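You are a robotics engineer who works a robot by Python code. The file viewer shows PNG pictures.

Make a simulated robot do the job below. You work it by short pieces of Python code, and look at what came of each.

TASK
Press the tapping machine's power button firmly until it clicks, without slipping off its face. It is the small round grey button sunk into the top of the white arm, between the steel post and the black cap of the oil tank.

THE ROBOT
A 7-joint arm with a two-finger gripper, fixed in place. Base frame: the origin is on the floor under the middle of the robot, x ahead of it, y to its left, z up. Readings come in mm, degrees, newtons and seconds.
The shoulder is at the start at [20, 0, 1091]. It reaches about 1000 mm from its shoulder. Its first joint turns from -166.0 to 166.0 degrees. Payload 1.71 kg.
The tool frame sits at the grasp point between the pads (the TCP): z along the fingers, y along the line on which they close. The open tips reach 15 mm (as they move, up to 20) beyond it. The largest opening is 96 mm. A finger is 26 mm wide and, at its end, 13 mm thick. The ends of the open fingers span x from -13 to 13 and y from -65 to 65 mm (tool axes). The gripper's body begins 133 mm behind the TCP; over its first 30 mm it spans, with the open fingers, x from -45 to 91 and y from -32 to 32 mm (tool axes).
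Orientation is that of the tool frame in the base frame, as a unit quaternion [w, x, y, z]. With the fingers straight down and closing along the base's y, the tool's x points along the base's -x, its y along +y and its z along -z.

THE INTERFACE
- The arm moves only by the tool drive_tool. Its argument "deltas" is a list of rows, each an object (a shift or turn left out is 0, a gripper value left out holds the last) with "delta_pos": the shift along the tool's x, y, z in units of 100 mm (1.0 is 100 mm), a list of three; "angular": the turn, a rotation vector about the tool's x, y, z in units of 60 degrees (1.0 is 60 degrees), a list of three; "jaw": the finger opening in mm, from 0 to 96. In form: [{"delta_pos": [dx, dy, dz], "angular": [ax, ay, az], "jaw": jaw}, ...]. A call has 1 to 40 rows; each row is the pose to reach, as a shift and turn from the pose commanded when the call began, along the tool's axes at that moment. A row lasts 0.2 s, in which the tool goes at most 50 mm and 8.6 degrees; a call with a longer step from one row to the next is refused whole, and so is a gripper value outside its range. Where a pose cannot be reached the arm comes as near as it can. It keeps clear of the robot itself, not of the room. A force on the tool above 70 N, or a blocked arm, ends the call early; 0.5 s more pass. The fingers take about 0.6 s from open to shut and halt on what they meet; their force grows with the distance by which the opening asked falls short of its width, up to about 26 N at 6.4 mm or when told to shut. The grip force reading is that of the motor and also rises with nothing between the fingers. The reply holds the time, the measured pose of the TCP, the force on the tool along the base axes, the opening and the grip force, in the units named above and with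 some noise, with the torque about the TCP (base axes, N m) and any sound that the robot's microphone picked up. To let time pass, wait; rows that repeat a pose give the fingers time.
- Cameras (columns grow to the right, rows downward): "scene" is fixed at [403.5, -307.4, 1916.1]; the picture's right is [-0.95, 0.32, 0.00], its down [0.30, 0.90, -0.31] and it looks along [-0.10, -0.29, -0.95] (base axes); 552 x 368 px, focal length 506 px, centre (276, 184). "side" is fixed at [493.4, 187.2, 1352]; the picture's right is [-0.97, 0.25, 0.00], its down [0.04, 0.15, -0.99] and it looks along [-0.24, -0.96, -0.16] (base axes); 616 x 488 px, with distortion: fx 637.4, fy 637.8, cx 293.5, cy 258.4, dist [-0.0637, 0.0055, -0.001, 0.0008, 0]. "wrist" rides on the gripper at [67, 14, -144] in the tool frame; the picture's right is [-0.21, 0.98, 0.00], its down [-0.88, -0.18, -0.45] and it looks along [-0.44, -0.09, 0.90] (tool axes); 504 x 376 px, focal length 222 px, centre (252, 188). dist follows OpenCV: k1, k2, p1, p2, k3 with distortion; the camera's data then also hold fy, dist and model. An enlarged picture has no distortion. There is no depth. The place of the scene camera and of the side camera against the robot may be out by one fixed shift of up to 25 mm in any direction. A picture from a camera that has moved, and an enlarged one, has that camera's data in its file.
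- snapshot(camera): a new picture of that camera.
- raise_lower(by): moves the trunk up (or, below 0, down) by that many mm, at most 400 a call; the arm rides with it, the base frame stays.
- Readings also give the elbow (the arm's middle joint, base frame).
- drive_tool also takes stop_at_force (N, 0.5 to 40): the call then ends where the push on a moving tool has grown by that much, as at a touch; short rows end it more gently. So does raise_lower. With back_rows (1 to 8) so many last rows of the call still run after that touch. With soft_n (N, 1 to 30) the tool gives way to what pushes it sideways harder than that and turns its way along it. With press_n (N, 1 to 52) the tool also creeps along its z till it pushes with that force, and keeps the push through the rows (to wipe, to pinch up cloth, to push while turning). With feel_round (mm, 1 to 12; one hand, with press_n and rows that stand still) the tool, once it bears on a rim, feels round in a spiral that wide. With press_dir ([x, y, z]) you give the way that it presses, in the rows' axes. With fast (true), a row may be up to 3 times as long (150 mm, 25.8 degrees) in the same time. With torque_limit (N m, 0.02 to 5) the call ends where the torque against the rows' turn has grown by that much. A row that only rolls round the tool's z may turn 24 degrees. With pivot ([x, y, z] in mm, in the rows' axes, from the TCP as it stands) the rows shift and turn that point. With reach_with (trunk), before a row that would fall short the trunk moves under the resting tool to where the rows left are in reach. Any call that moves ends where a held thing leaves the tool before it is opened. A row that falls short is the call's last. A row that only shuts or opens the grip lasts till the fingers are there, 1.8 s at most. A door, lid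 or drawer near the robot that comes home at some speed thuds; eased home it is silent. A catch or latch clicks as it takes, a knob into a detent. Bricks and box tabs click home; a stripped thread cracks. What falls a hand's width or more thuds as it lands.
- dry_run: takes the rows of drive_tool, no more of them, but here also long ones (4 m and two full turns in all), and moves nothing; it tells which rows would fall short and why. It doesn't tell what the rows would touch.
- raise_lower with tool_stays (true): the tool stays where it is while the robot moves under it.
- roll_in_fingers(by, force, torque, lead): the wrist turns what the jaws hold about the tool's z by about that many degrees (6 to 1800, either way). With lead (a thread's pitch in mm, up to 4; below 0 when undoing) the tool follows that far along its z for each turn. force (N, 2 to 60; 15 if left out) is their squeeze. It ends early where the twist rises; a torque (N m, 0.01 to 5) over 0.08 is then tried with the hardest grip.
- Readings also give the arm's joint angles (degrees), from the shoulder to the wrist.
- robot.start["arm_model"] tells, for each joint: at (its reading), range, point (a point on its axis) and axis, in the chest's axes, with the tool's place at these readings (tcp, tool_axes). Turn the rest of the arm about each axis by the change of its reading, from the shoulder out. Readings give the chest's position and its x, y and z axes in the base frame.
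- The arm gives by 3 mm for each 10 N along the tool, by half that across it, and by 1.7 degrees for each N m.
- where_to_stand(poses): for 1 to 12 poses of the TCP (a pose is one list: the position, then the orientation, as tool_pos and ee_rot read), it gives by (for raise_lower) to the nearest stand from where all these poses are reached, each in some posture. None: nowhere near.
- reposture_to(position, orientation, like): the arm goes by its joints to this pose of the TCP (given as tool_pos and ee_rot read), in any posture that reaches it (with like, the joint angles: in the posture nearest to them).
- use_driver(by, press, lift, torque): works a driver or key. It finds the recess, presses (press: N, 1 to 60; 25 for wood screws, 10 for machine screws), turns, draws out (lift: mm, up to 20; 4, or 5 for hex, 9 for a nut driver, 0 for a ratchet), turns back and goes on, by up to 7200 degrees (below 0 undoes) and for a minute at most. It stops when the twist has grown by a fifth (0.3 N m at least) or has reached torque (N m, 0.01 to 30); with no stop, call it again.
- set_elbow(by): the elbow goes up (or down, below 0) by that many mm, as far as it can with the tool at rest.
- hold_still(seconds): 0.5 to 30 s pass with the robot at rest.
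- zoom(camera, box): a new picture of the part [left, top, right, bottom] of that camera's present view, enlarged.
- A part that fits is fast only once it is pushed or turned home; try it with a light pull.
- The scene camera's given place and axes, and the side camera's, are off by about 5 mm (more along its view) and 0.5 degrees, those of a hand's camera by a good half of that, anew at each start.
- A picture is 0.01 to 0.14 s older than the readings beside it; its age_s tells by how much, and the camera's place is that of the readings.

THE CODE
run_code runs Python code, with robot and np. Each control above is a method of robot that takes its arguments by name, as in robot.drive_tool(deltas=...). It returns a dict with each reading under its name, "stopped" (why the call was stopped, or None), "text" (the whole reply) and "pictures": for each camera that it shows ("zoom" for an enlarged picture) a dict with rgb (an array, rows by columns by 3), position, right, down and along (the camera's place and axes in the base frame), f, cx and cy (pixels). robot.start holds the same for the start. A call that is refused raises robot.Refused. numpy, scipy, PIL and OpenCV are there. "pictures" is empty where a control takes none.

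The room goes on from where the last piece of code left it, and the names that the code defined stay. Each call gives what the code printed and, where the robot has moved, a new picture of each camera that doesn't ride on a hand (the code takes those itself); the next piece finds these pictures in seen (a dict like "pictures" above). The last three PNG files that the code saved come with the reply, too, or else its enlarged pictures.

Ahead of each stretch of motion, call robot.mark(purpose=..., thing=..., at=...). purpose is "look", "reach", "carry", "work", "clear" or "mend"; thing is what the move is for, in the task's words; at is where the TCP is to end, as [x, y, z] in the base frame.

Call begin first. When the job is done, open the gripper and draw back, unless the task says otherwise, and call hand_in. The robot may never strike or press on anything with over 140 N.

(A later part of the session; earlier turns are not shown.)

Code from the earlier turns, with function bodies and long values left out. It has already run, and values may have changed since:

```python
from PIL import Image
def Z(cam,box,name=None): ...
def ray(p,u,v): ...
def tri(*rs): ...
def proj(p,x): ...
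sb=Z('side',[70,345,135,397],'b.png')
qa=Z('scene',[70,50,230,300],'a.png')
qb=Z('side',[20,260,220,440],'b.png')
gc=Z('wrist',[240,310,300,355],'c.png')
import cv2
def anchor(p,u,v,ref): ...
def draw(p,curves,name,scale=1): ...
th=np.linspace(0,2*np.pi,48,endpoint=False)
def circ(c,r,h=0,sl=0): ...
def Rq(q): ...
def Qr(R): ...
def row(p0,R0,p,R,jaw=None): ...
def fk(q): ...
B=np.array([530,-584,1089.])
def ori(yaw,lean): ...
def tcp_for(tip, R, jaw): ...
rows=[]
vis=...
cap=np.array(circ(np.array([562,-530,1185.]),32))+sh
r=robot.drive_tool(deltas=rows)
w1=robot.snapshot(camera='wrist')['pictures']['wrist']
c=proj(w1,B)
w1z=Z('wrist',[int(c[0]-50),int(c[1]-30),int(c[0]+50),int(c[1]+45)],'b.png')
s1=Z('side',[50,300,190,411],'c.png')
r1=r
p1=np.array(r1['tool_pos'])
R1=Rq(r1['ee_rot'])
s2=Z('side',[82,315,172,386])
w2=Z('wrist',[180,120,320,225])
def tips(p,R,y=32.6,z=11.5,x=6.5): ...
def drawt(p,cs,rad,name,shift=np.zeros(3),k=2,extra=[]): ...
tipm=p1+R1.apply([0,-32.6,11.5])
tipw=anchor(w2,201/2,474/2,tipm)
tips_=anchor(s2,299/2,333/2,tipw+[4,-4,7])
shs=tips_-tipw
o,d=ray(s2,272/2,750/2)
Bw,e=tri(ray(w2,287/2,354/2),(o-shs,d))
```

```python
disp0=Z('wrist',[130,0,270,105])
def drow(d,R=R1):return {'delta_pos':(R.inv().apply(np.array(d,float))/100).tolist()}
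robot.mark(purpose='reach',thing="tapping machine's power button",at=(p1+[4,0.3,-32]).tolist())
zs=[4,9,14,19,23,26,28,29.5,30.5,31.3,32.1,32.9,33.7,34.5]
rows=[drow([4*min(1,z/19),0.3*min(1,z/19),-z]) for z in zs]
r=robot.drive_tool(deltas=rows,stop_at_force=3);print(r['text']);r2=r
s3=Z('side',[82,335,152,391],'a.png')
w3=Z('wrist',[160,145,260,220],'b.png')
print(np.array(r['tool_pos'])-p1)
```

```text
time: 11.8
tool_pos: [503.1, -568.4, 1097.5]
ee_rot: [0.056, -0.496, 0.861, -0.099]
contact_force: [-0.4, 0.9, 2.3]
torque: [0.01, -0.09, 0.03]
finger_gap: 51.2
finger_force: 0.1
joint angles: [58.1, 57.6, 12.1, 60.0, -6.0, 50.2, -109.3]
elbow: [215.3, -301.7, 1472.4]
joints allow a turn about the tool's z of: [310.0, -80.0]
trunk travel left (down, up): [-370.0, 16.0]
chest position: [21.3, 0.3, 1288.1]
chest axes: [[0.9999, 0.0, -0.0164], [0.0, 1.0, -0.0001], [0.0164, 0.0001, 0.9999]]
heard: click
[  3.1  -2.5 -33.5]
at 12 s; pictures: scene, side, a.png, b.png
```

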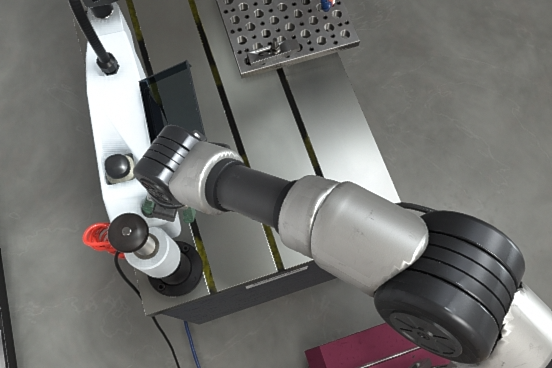

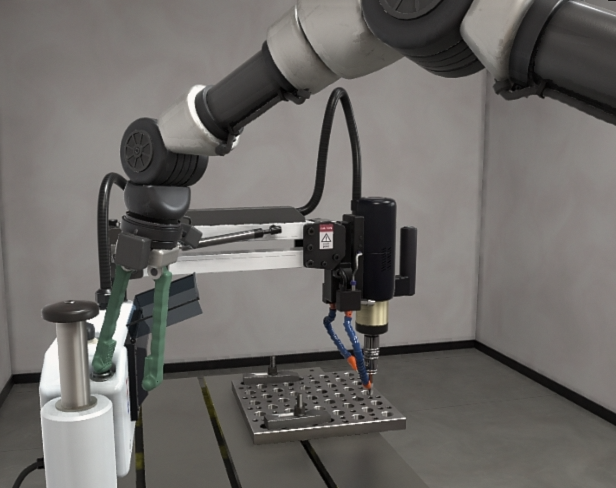

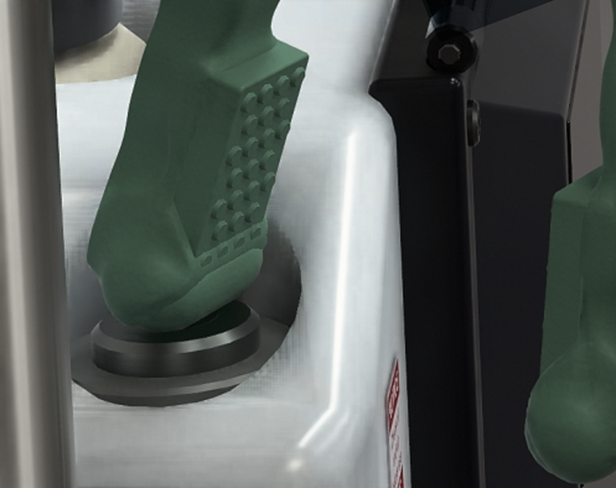

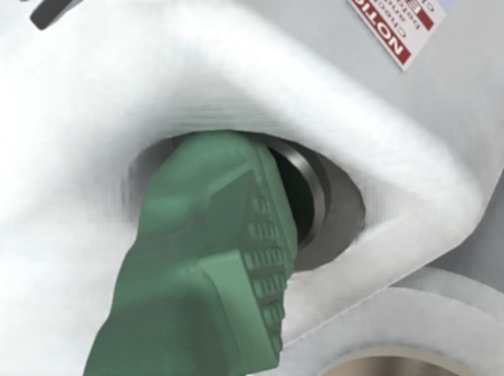

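```python
print(r2['stopped'])
sb2=Z('side',[70,345,135,397])
Image.fromarray(np.hstack([sb['rgb'][100:380,150:480],sb2['rgb'][100:380,150:480]])).resize((1320,560),Image.BICUBIC).save('a.png')
for p in (sb,sb2):
    print(p['rgb'][250:345:3,305:320].mean(axis=(1,2)).round().astype(int))
```

```text
None
[ 81  80  79 129 148 145 143  89  58  60  60  61  61  61  60  61  59  53
  24  29  43  81  87  91 104 115 119  68  66  68  96 190]
[ 43  41  33  22  17  18  18  17 107 111 111 111  54  51  50  48  47  45
  44  40  44  58  63  66  82  97 101  60  59  59  80 146]
at 12 s; pictures: a.png
```

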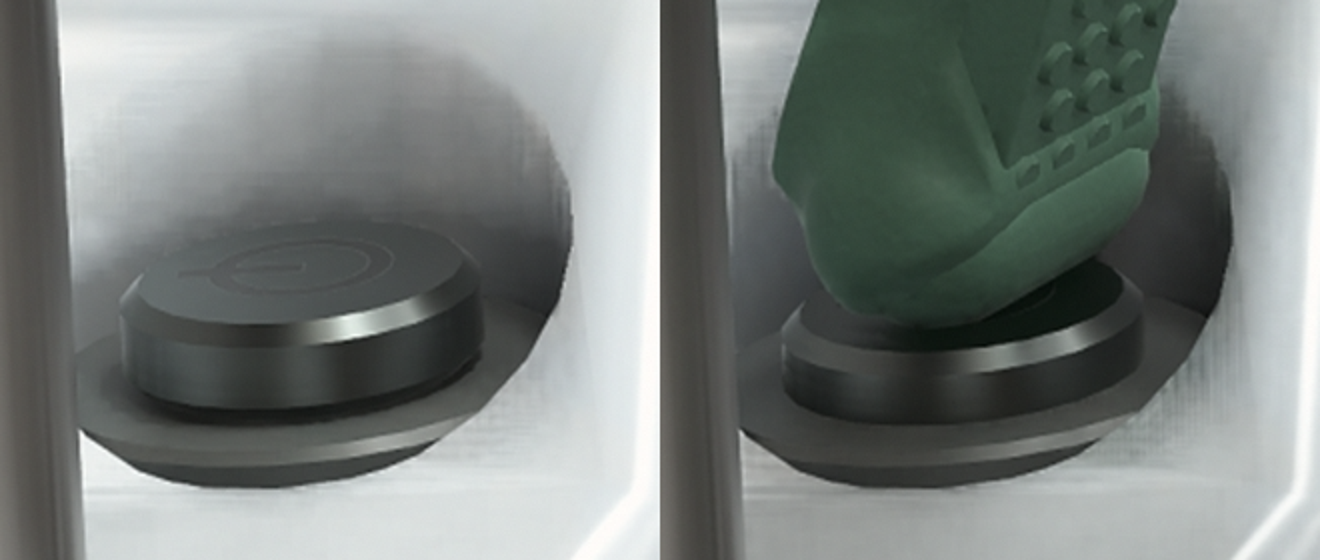

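```python
p2=np.array(r2['tool_pos'])
robot.mark(purpose='work',thing="tapping machine's power button",at=(p2+[0,0,-1]).tolist())
rows=[drow([0,0,-z]) for z in (0.7,1.4,2.0,2.5)]
r=robot.drive_tool(deltas=rows,stop_at_force=8);print(r['stopped'],r['text']);r3=r
sb3=Z('side',[70,345,135,397])
Image.fromarray(np.hstack([sb2['rgb'][100:380,150:480],sb3['rgb'][100:380,150:480]])).resize((1320,560),Image.BICUBIC).save('a.png')
print(sb3['rgb'][250:345:3,305:320].mean(axis=(1,2)).round().astype(int))
w4=Z('wrist',[160,145,260,220],'b.png')
```

```text
None time: 12.8
tool_pos: [503.5, -566.7, 1095.9]
ee_rot: [0.057, -0.496, 0.861, -0.101]
contact_force: [-0.2, -0.3, 5.8]
torque: [-0.09, -0.15, -0.03]
finger_gap: 51.6
finger_force: 0.2
joint angles: [58.1, 57.7, 12.1, 60.3, -6.0, 49.7, -109.2]
elbow: [215.3, -301.7, 1472.4]
joints allow a turn about the tool's z of: [310.0, -80.0]
trunk travel left (down, up): [-370.0, 16.0]
chest position: [21.0, 0.5, 1288.1]
chest axes: [[0.9999, 0.0, -0.0162], [0.0, 1.0, -0.0002], [0.0162, 0.0002, 0.9999]]
[ 52  49  46  42  41  32  23  17  18  18  27 115 110 109 108  44  45  40
  43  39  44  57  62  64  81  96 100  59  58  59  79 144]
at 13 s; pictures: scene, side, a.png, b.png
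```

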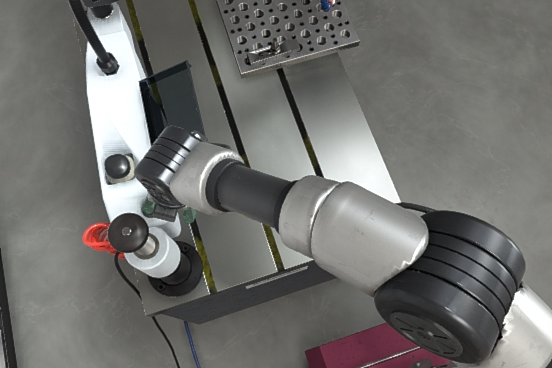

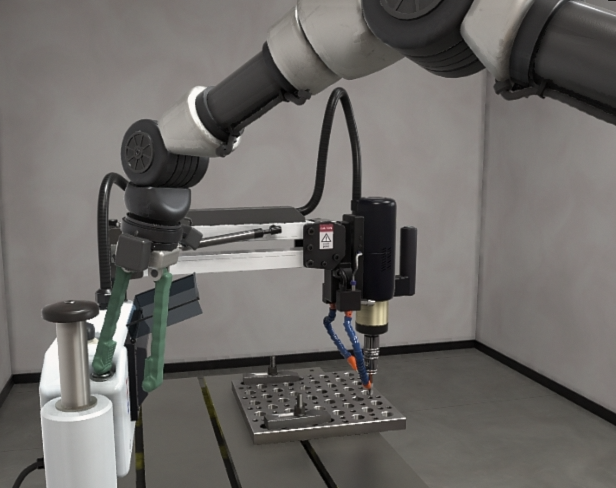

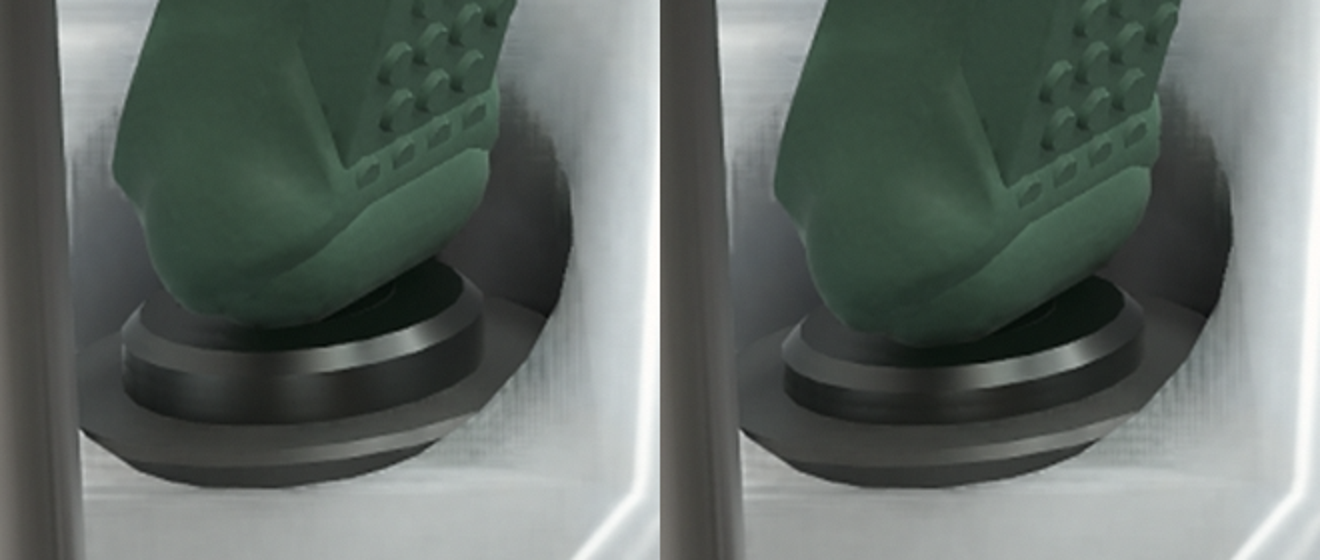

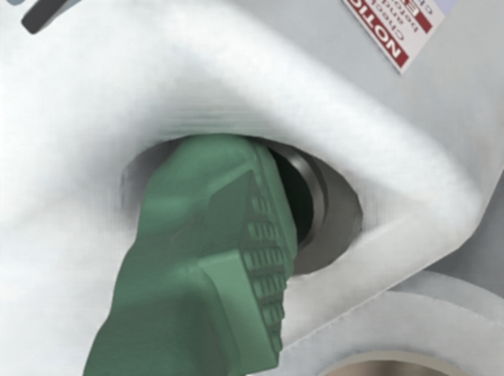

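```python
robot.mark(purpose='work',thing="tapping machine's power button",at=(np.array(r3['tool_pos'])+[0,0,-0.5]).tolist())
rows=[drow([0,0,-z]) for z in (0.8,1.6,2.3)]
r=robot.drive_tool(deltas=rows,stop_at_force=8);print(r['stopped'],r['text']);r4=r
sb4=Z('side',[70,345,135,397])
Image.fromarray(np.hstack([sb3['rgb'][100:380,150:480],sb4['rgb'][100:380,150:480]])).resize((1320,560),Image.BICUBIC).save('a.png')
print(sb4['rgb'][250:345:3,305:320].mean(axis=(1,2)).round().astype(int))
```

```text
None time: 13.6
tool_pos: [503.4, -566.7, 1095.7]
ee_rot: [0.057, -0.497, 0.86, -0.103]
contact_force: [-1.0, -0.3, 6.8]
torque: [-0.11, -0.18, -0.05]
finger_gap: 51.6
finger_force: 0.5
joint angles: [58.2, 57.6, 12.1, 60.6, -6.0, 49.4, -109.3]
elbow: [215.3, -301.7, 1472.4]
joints allow a turn about the tool's z of: [310.0, -80.0]
trunk travel left (down, up): [-370.0, 16.0]
chest position: [20.9, 0.6, 1288.1]
chest axes: [[0.9999, 0.0, -0.0161], [0.0, 1.0, -0.0003], [0.0161, 0.0003, 0.9999]]
[ 53  50  48  44  41  34  24  19  17  18  25 115 110 108 108  44  44  40
  43  39  44  57  61  64  81  95  99  59  58  59  79 143]
at 14 s; pictures: scene, side, a.png
```

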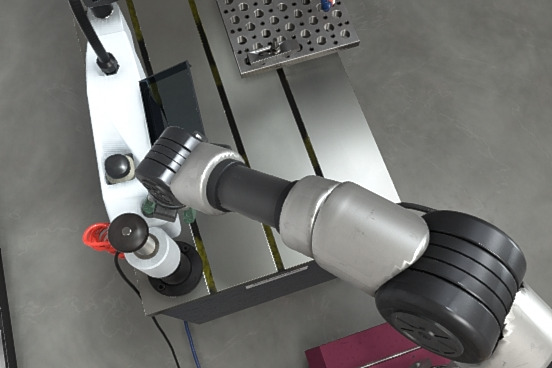

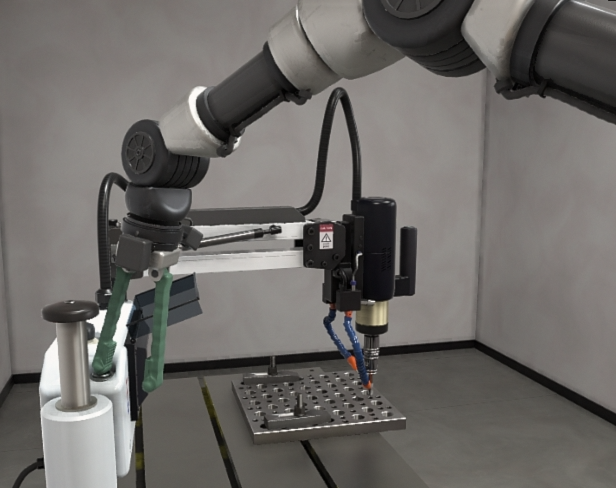

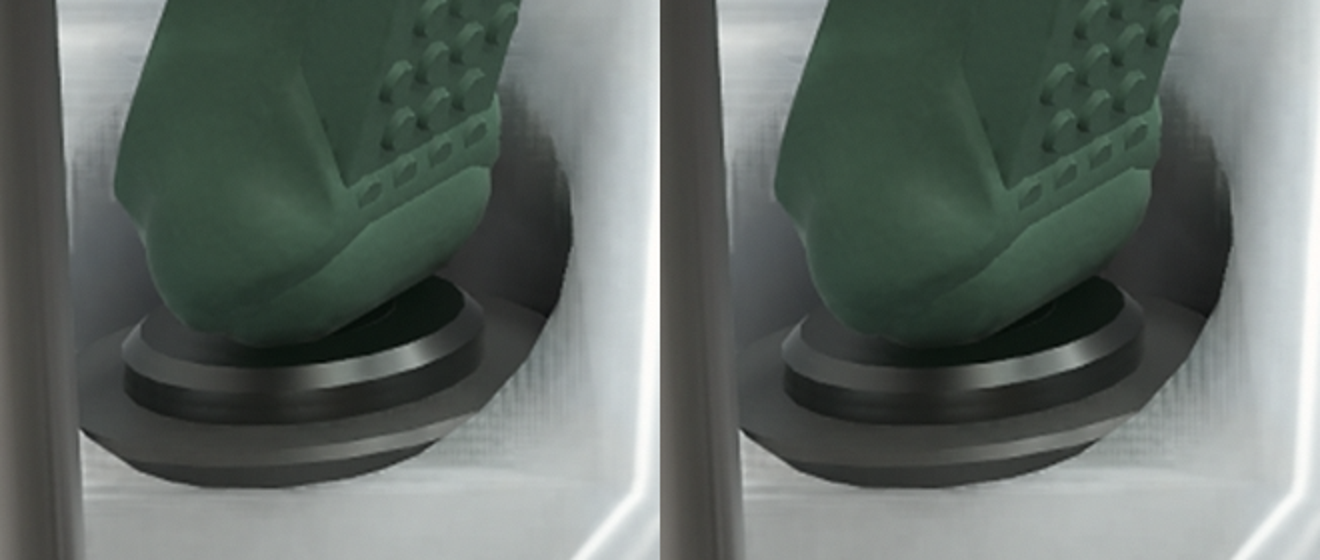

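```python
p4=np.array(r4['tool_pos'])
end=np.array([-120,55,150.])
robot.mark(purpose='clear',thing="tapping machine's power button",at=(p4+end-[0,0,4]).tolist())
rows=[drow([0,0,z]) for z in (5,13,24)]
C=[np.array([0,0,24.]),np.array([0,0,75.]),np.array([-55,32,125.]),end]
N=9
for i in range(1,N+1):
    a=i/N;s=0.45*a+0.55*(3*a*a-2*a**3)+0.25*a*(1-a)
    p=(1-s)**3*C[0]+3*s*(1-s)**2*C[1]+3*s*s*(1-s)*C[2]+s**3*C[3]
    rw=drow(p);j=float(np.clip(50+46*(i-4)/4,50,96));rw['jaw']=j;rows.append(rw)
    F=np.array([p4+p+R1.apply([0,sg*((1-b)*(j/2+7)+b*20),12-145*b]) for sg in(-1,1) for b in np.linspace(0,1,30)])
    dd=lambda A,Bb:np.min(np.linalg.norm(A[:,None]-Bb[None],axis=2))
    print(np.round(p),j,round(dd(F,vis)-13),round(dd(F,cap)-13))
    assert min(dd(F,vis),dd(F,cap))-13>12
dr=robot.dry_run(deltas=rows)['text'];print(dr)
if 'every row is in reach' in dr:
    r=robot.drive_tool(deltas=rows);print(r['stopped'],r['text'])
    sb5=Z('side',[70,345,135,397])
    Image.fromarray(np.hstack([sb['rgb'][100:380,150:480],sb5['rgb'][100:380,150:480]])).resize((1320,560),Image.BICUBIC).save('a.png')
    Image.fromarray(robot.snapshot(camera='wrist')['pictures']['wrist']['rgb']).save('b.png')
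```

```text
[-1.  1. 38.] 50.0 30 17
[-7.  4. 56.] 50.0 30 17
[-18.  10.  76.] 50.0 38 19
[-34.  18.  96.] 50.0 52 26
[-55.  28. 113.] 61.5 66 43
[-76.  38. 128.] 73.0 77 63
[-96.  46. 139.] 84.5 84 81
[-111.   52.  147.] 96.0 89 94
[-120.   55.  150.] 96.0 91 102
every row is in reach
None time: 16.5
tool_pos: [384.1, -514.9, 1239.0]
ee_rot: [0.059, -0.496, 0.861, -0.099]
contact_force: [-0.2, -0.6, -0.1]
torque: [0.03, -0.02, 0.01]
finger_gap: 95.7
finger_force: 0.1
joint angles: [69.4, 32.4, 15.4, 84.6, -1.6, 51.6, -116.1]
elbow: [120.0, -227.5, 1607.7]
joints allow a turn about the tool's z of: [330.0, -90.0]
trunk travel left (down, up): [-370.0, 16.0]
chest position: [21.3, 0.1, 1288.0]
chest axes: [[0.9999, 0.0, -0.0165], [0.0, 1.0, 0.0001], [0.0165, -0.0001, 0.9999]]
at 16 s; pictures: scene, side, a.png, b.png
```

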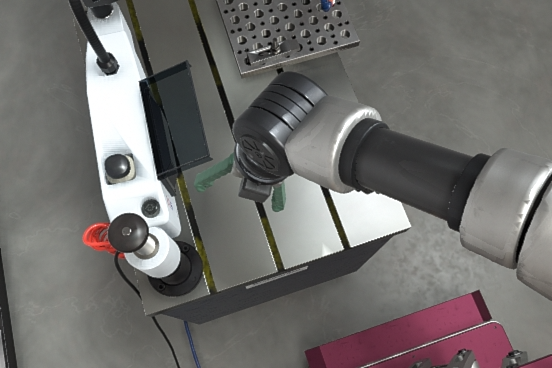

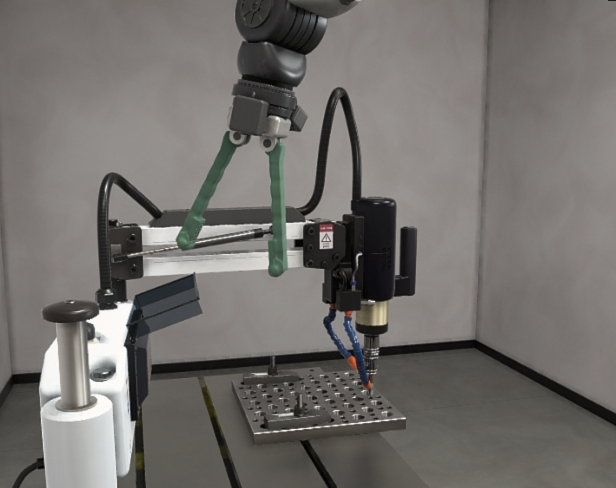

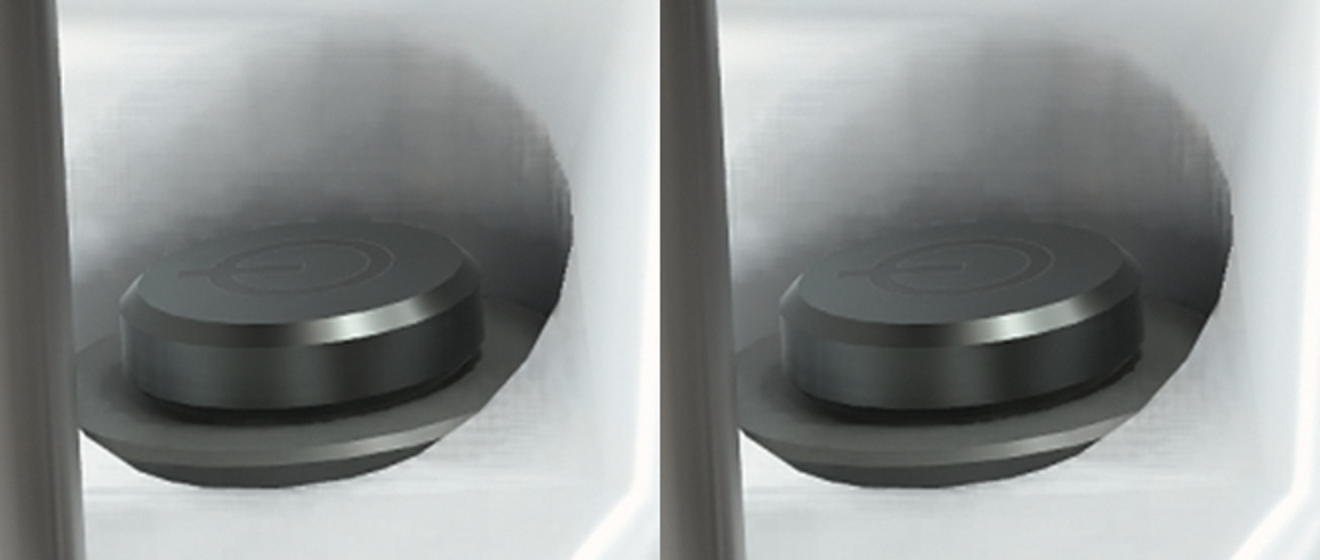

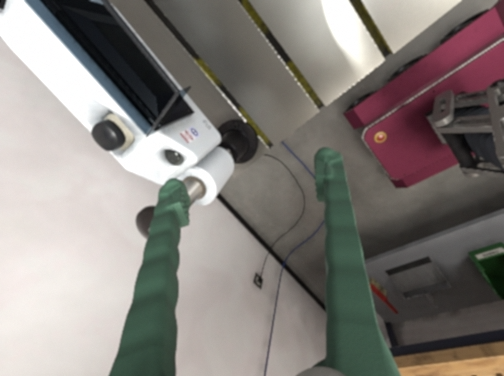

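```python
qa2=Z('scene',[70,50,230,300]);qb2=Z('side',[20,260,220,440])
Image.fromarray(np.hstack([qa['rgb'],qa2['rgb']])).save('a.png')
Image.fromarray(np.hstack([qb['rgb'],qb2['rgb']])).save('b.png')
```

```text
at 16 s; pictures: a.png, b.png
```

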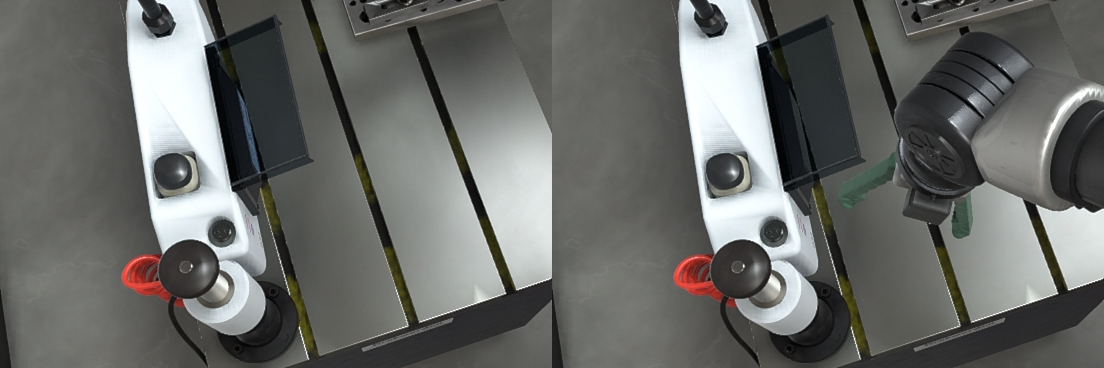

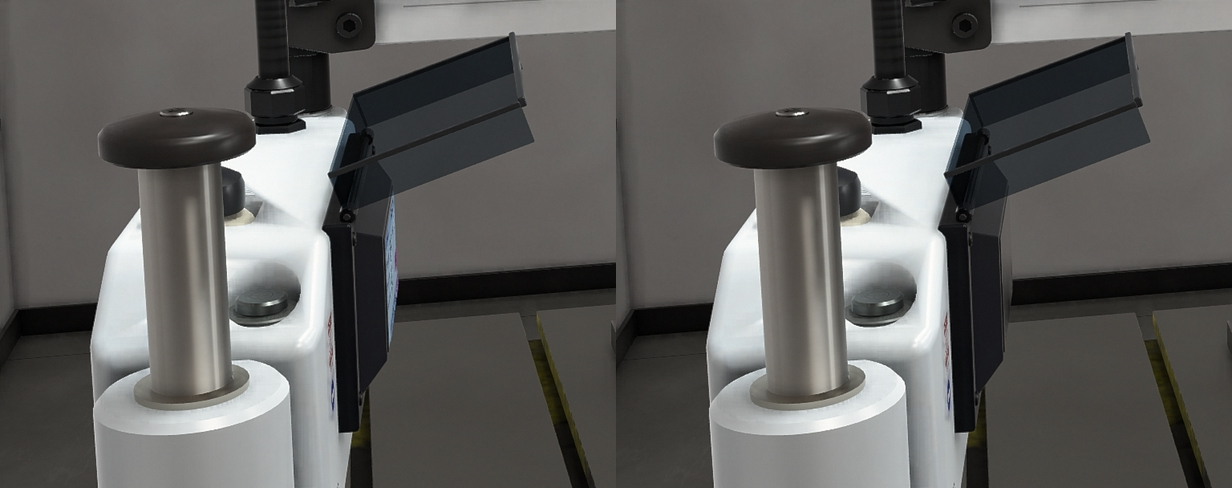

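Request:
hand_in()

```text
Handed in.
```

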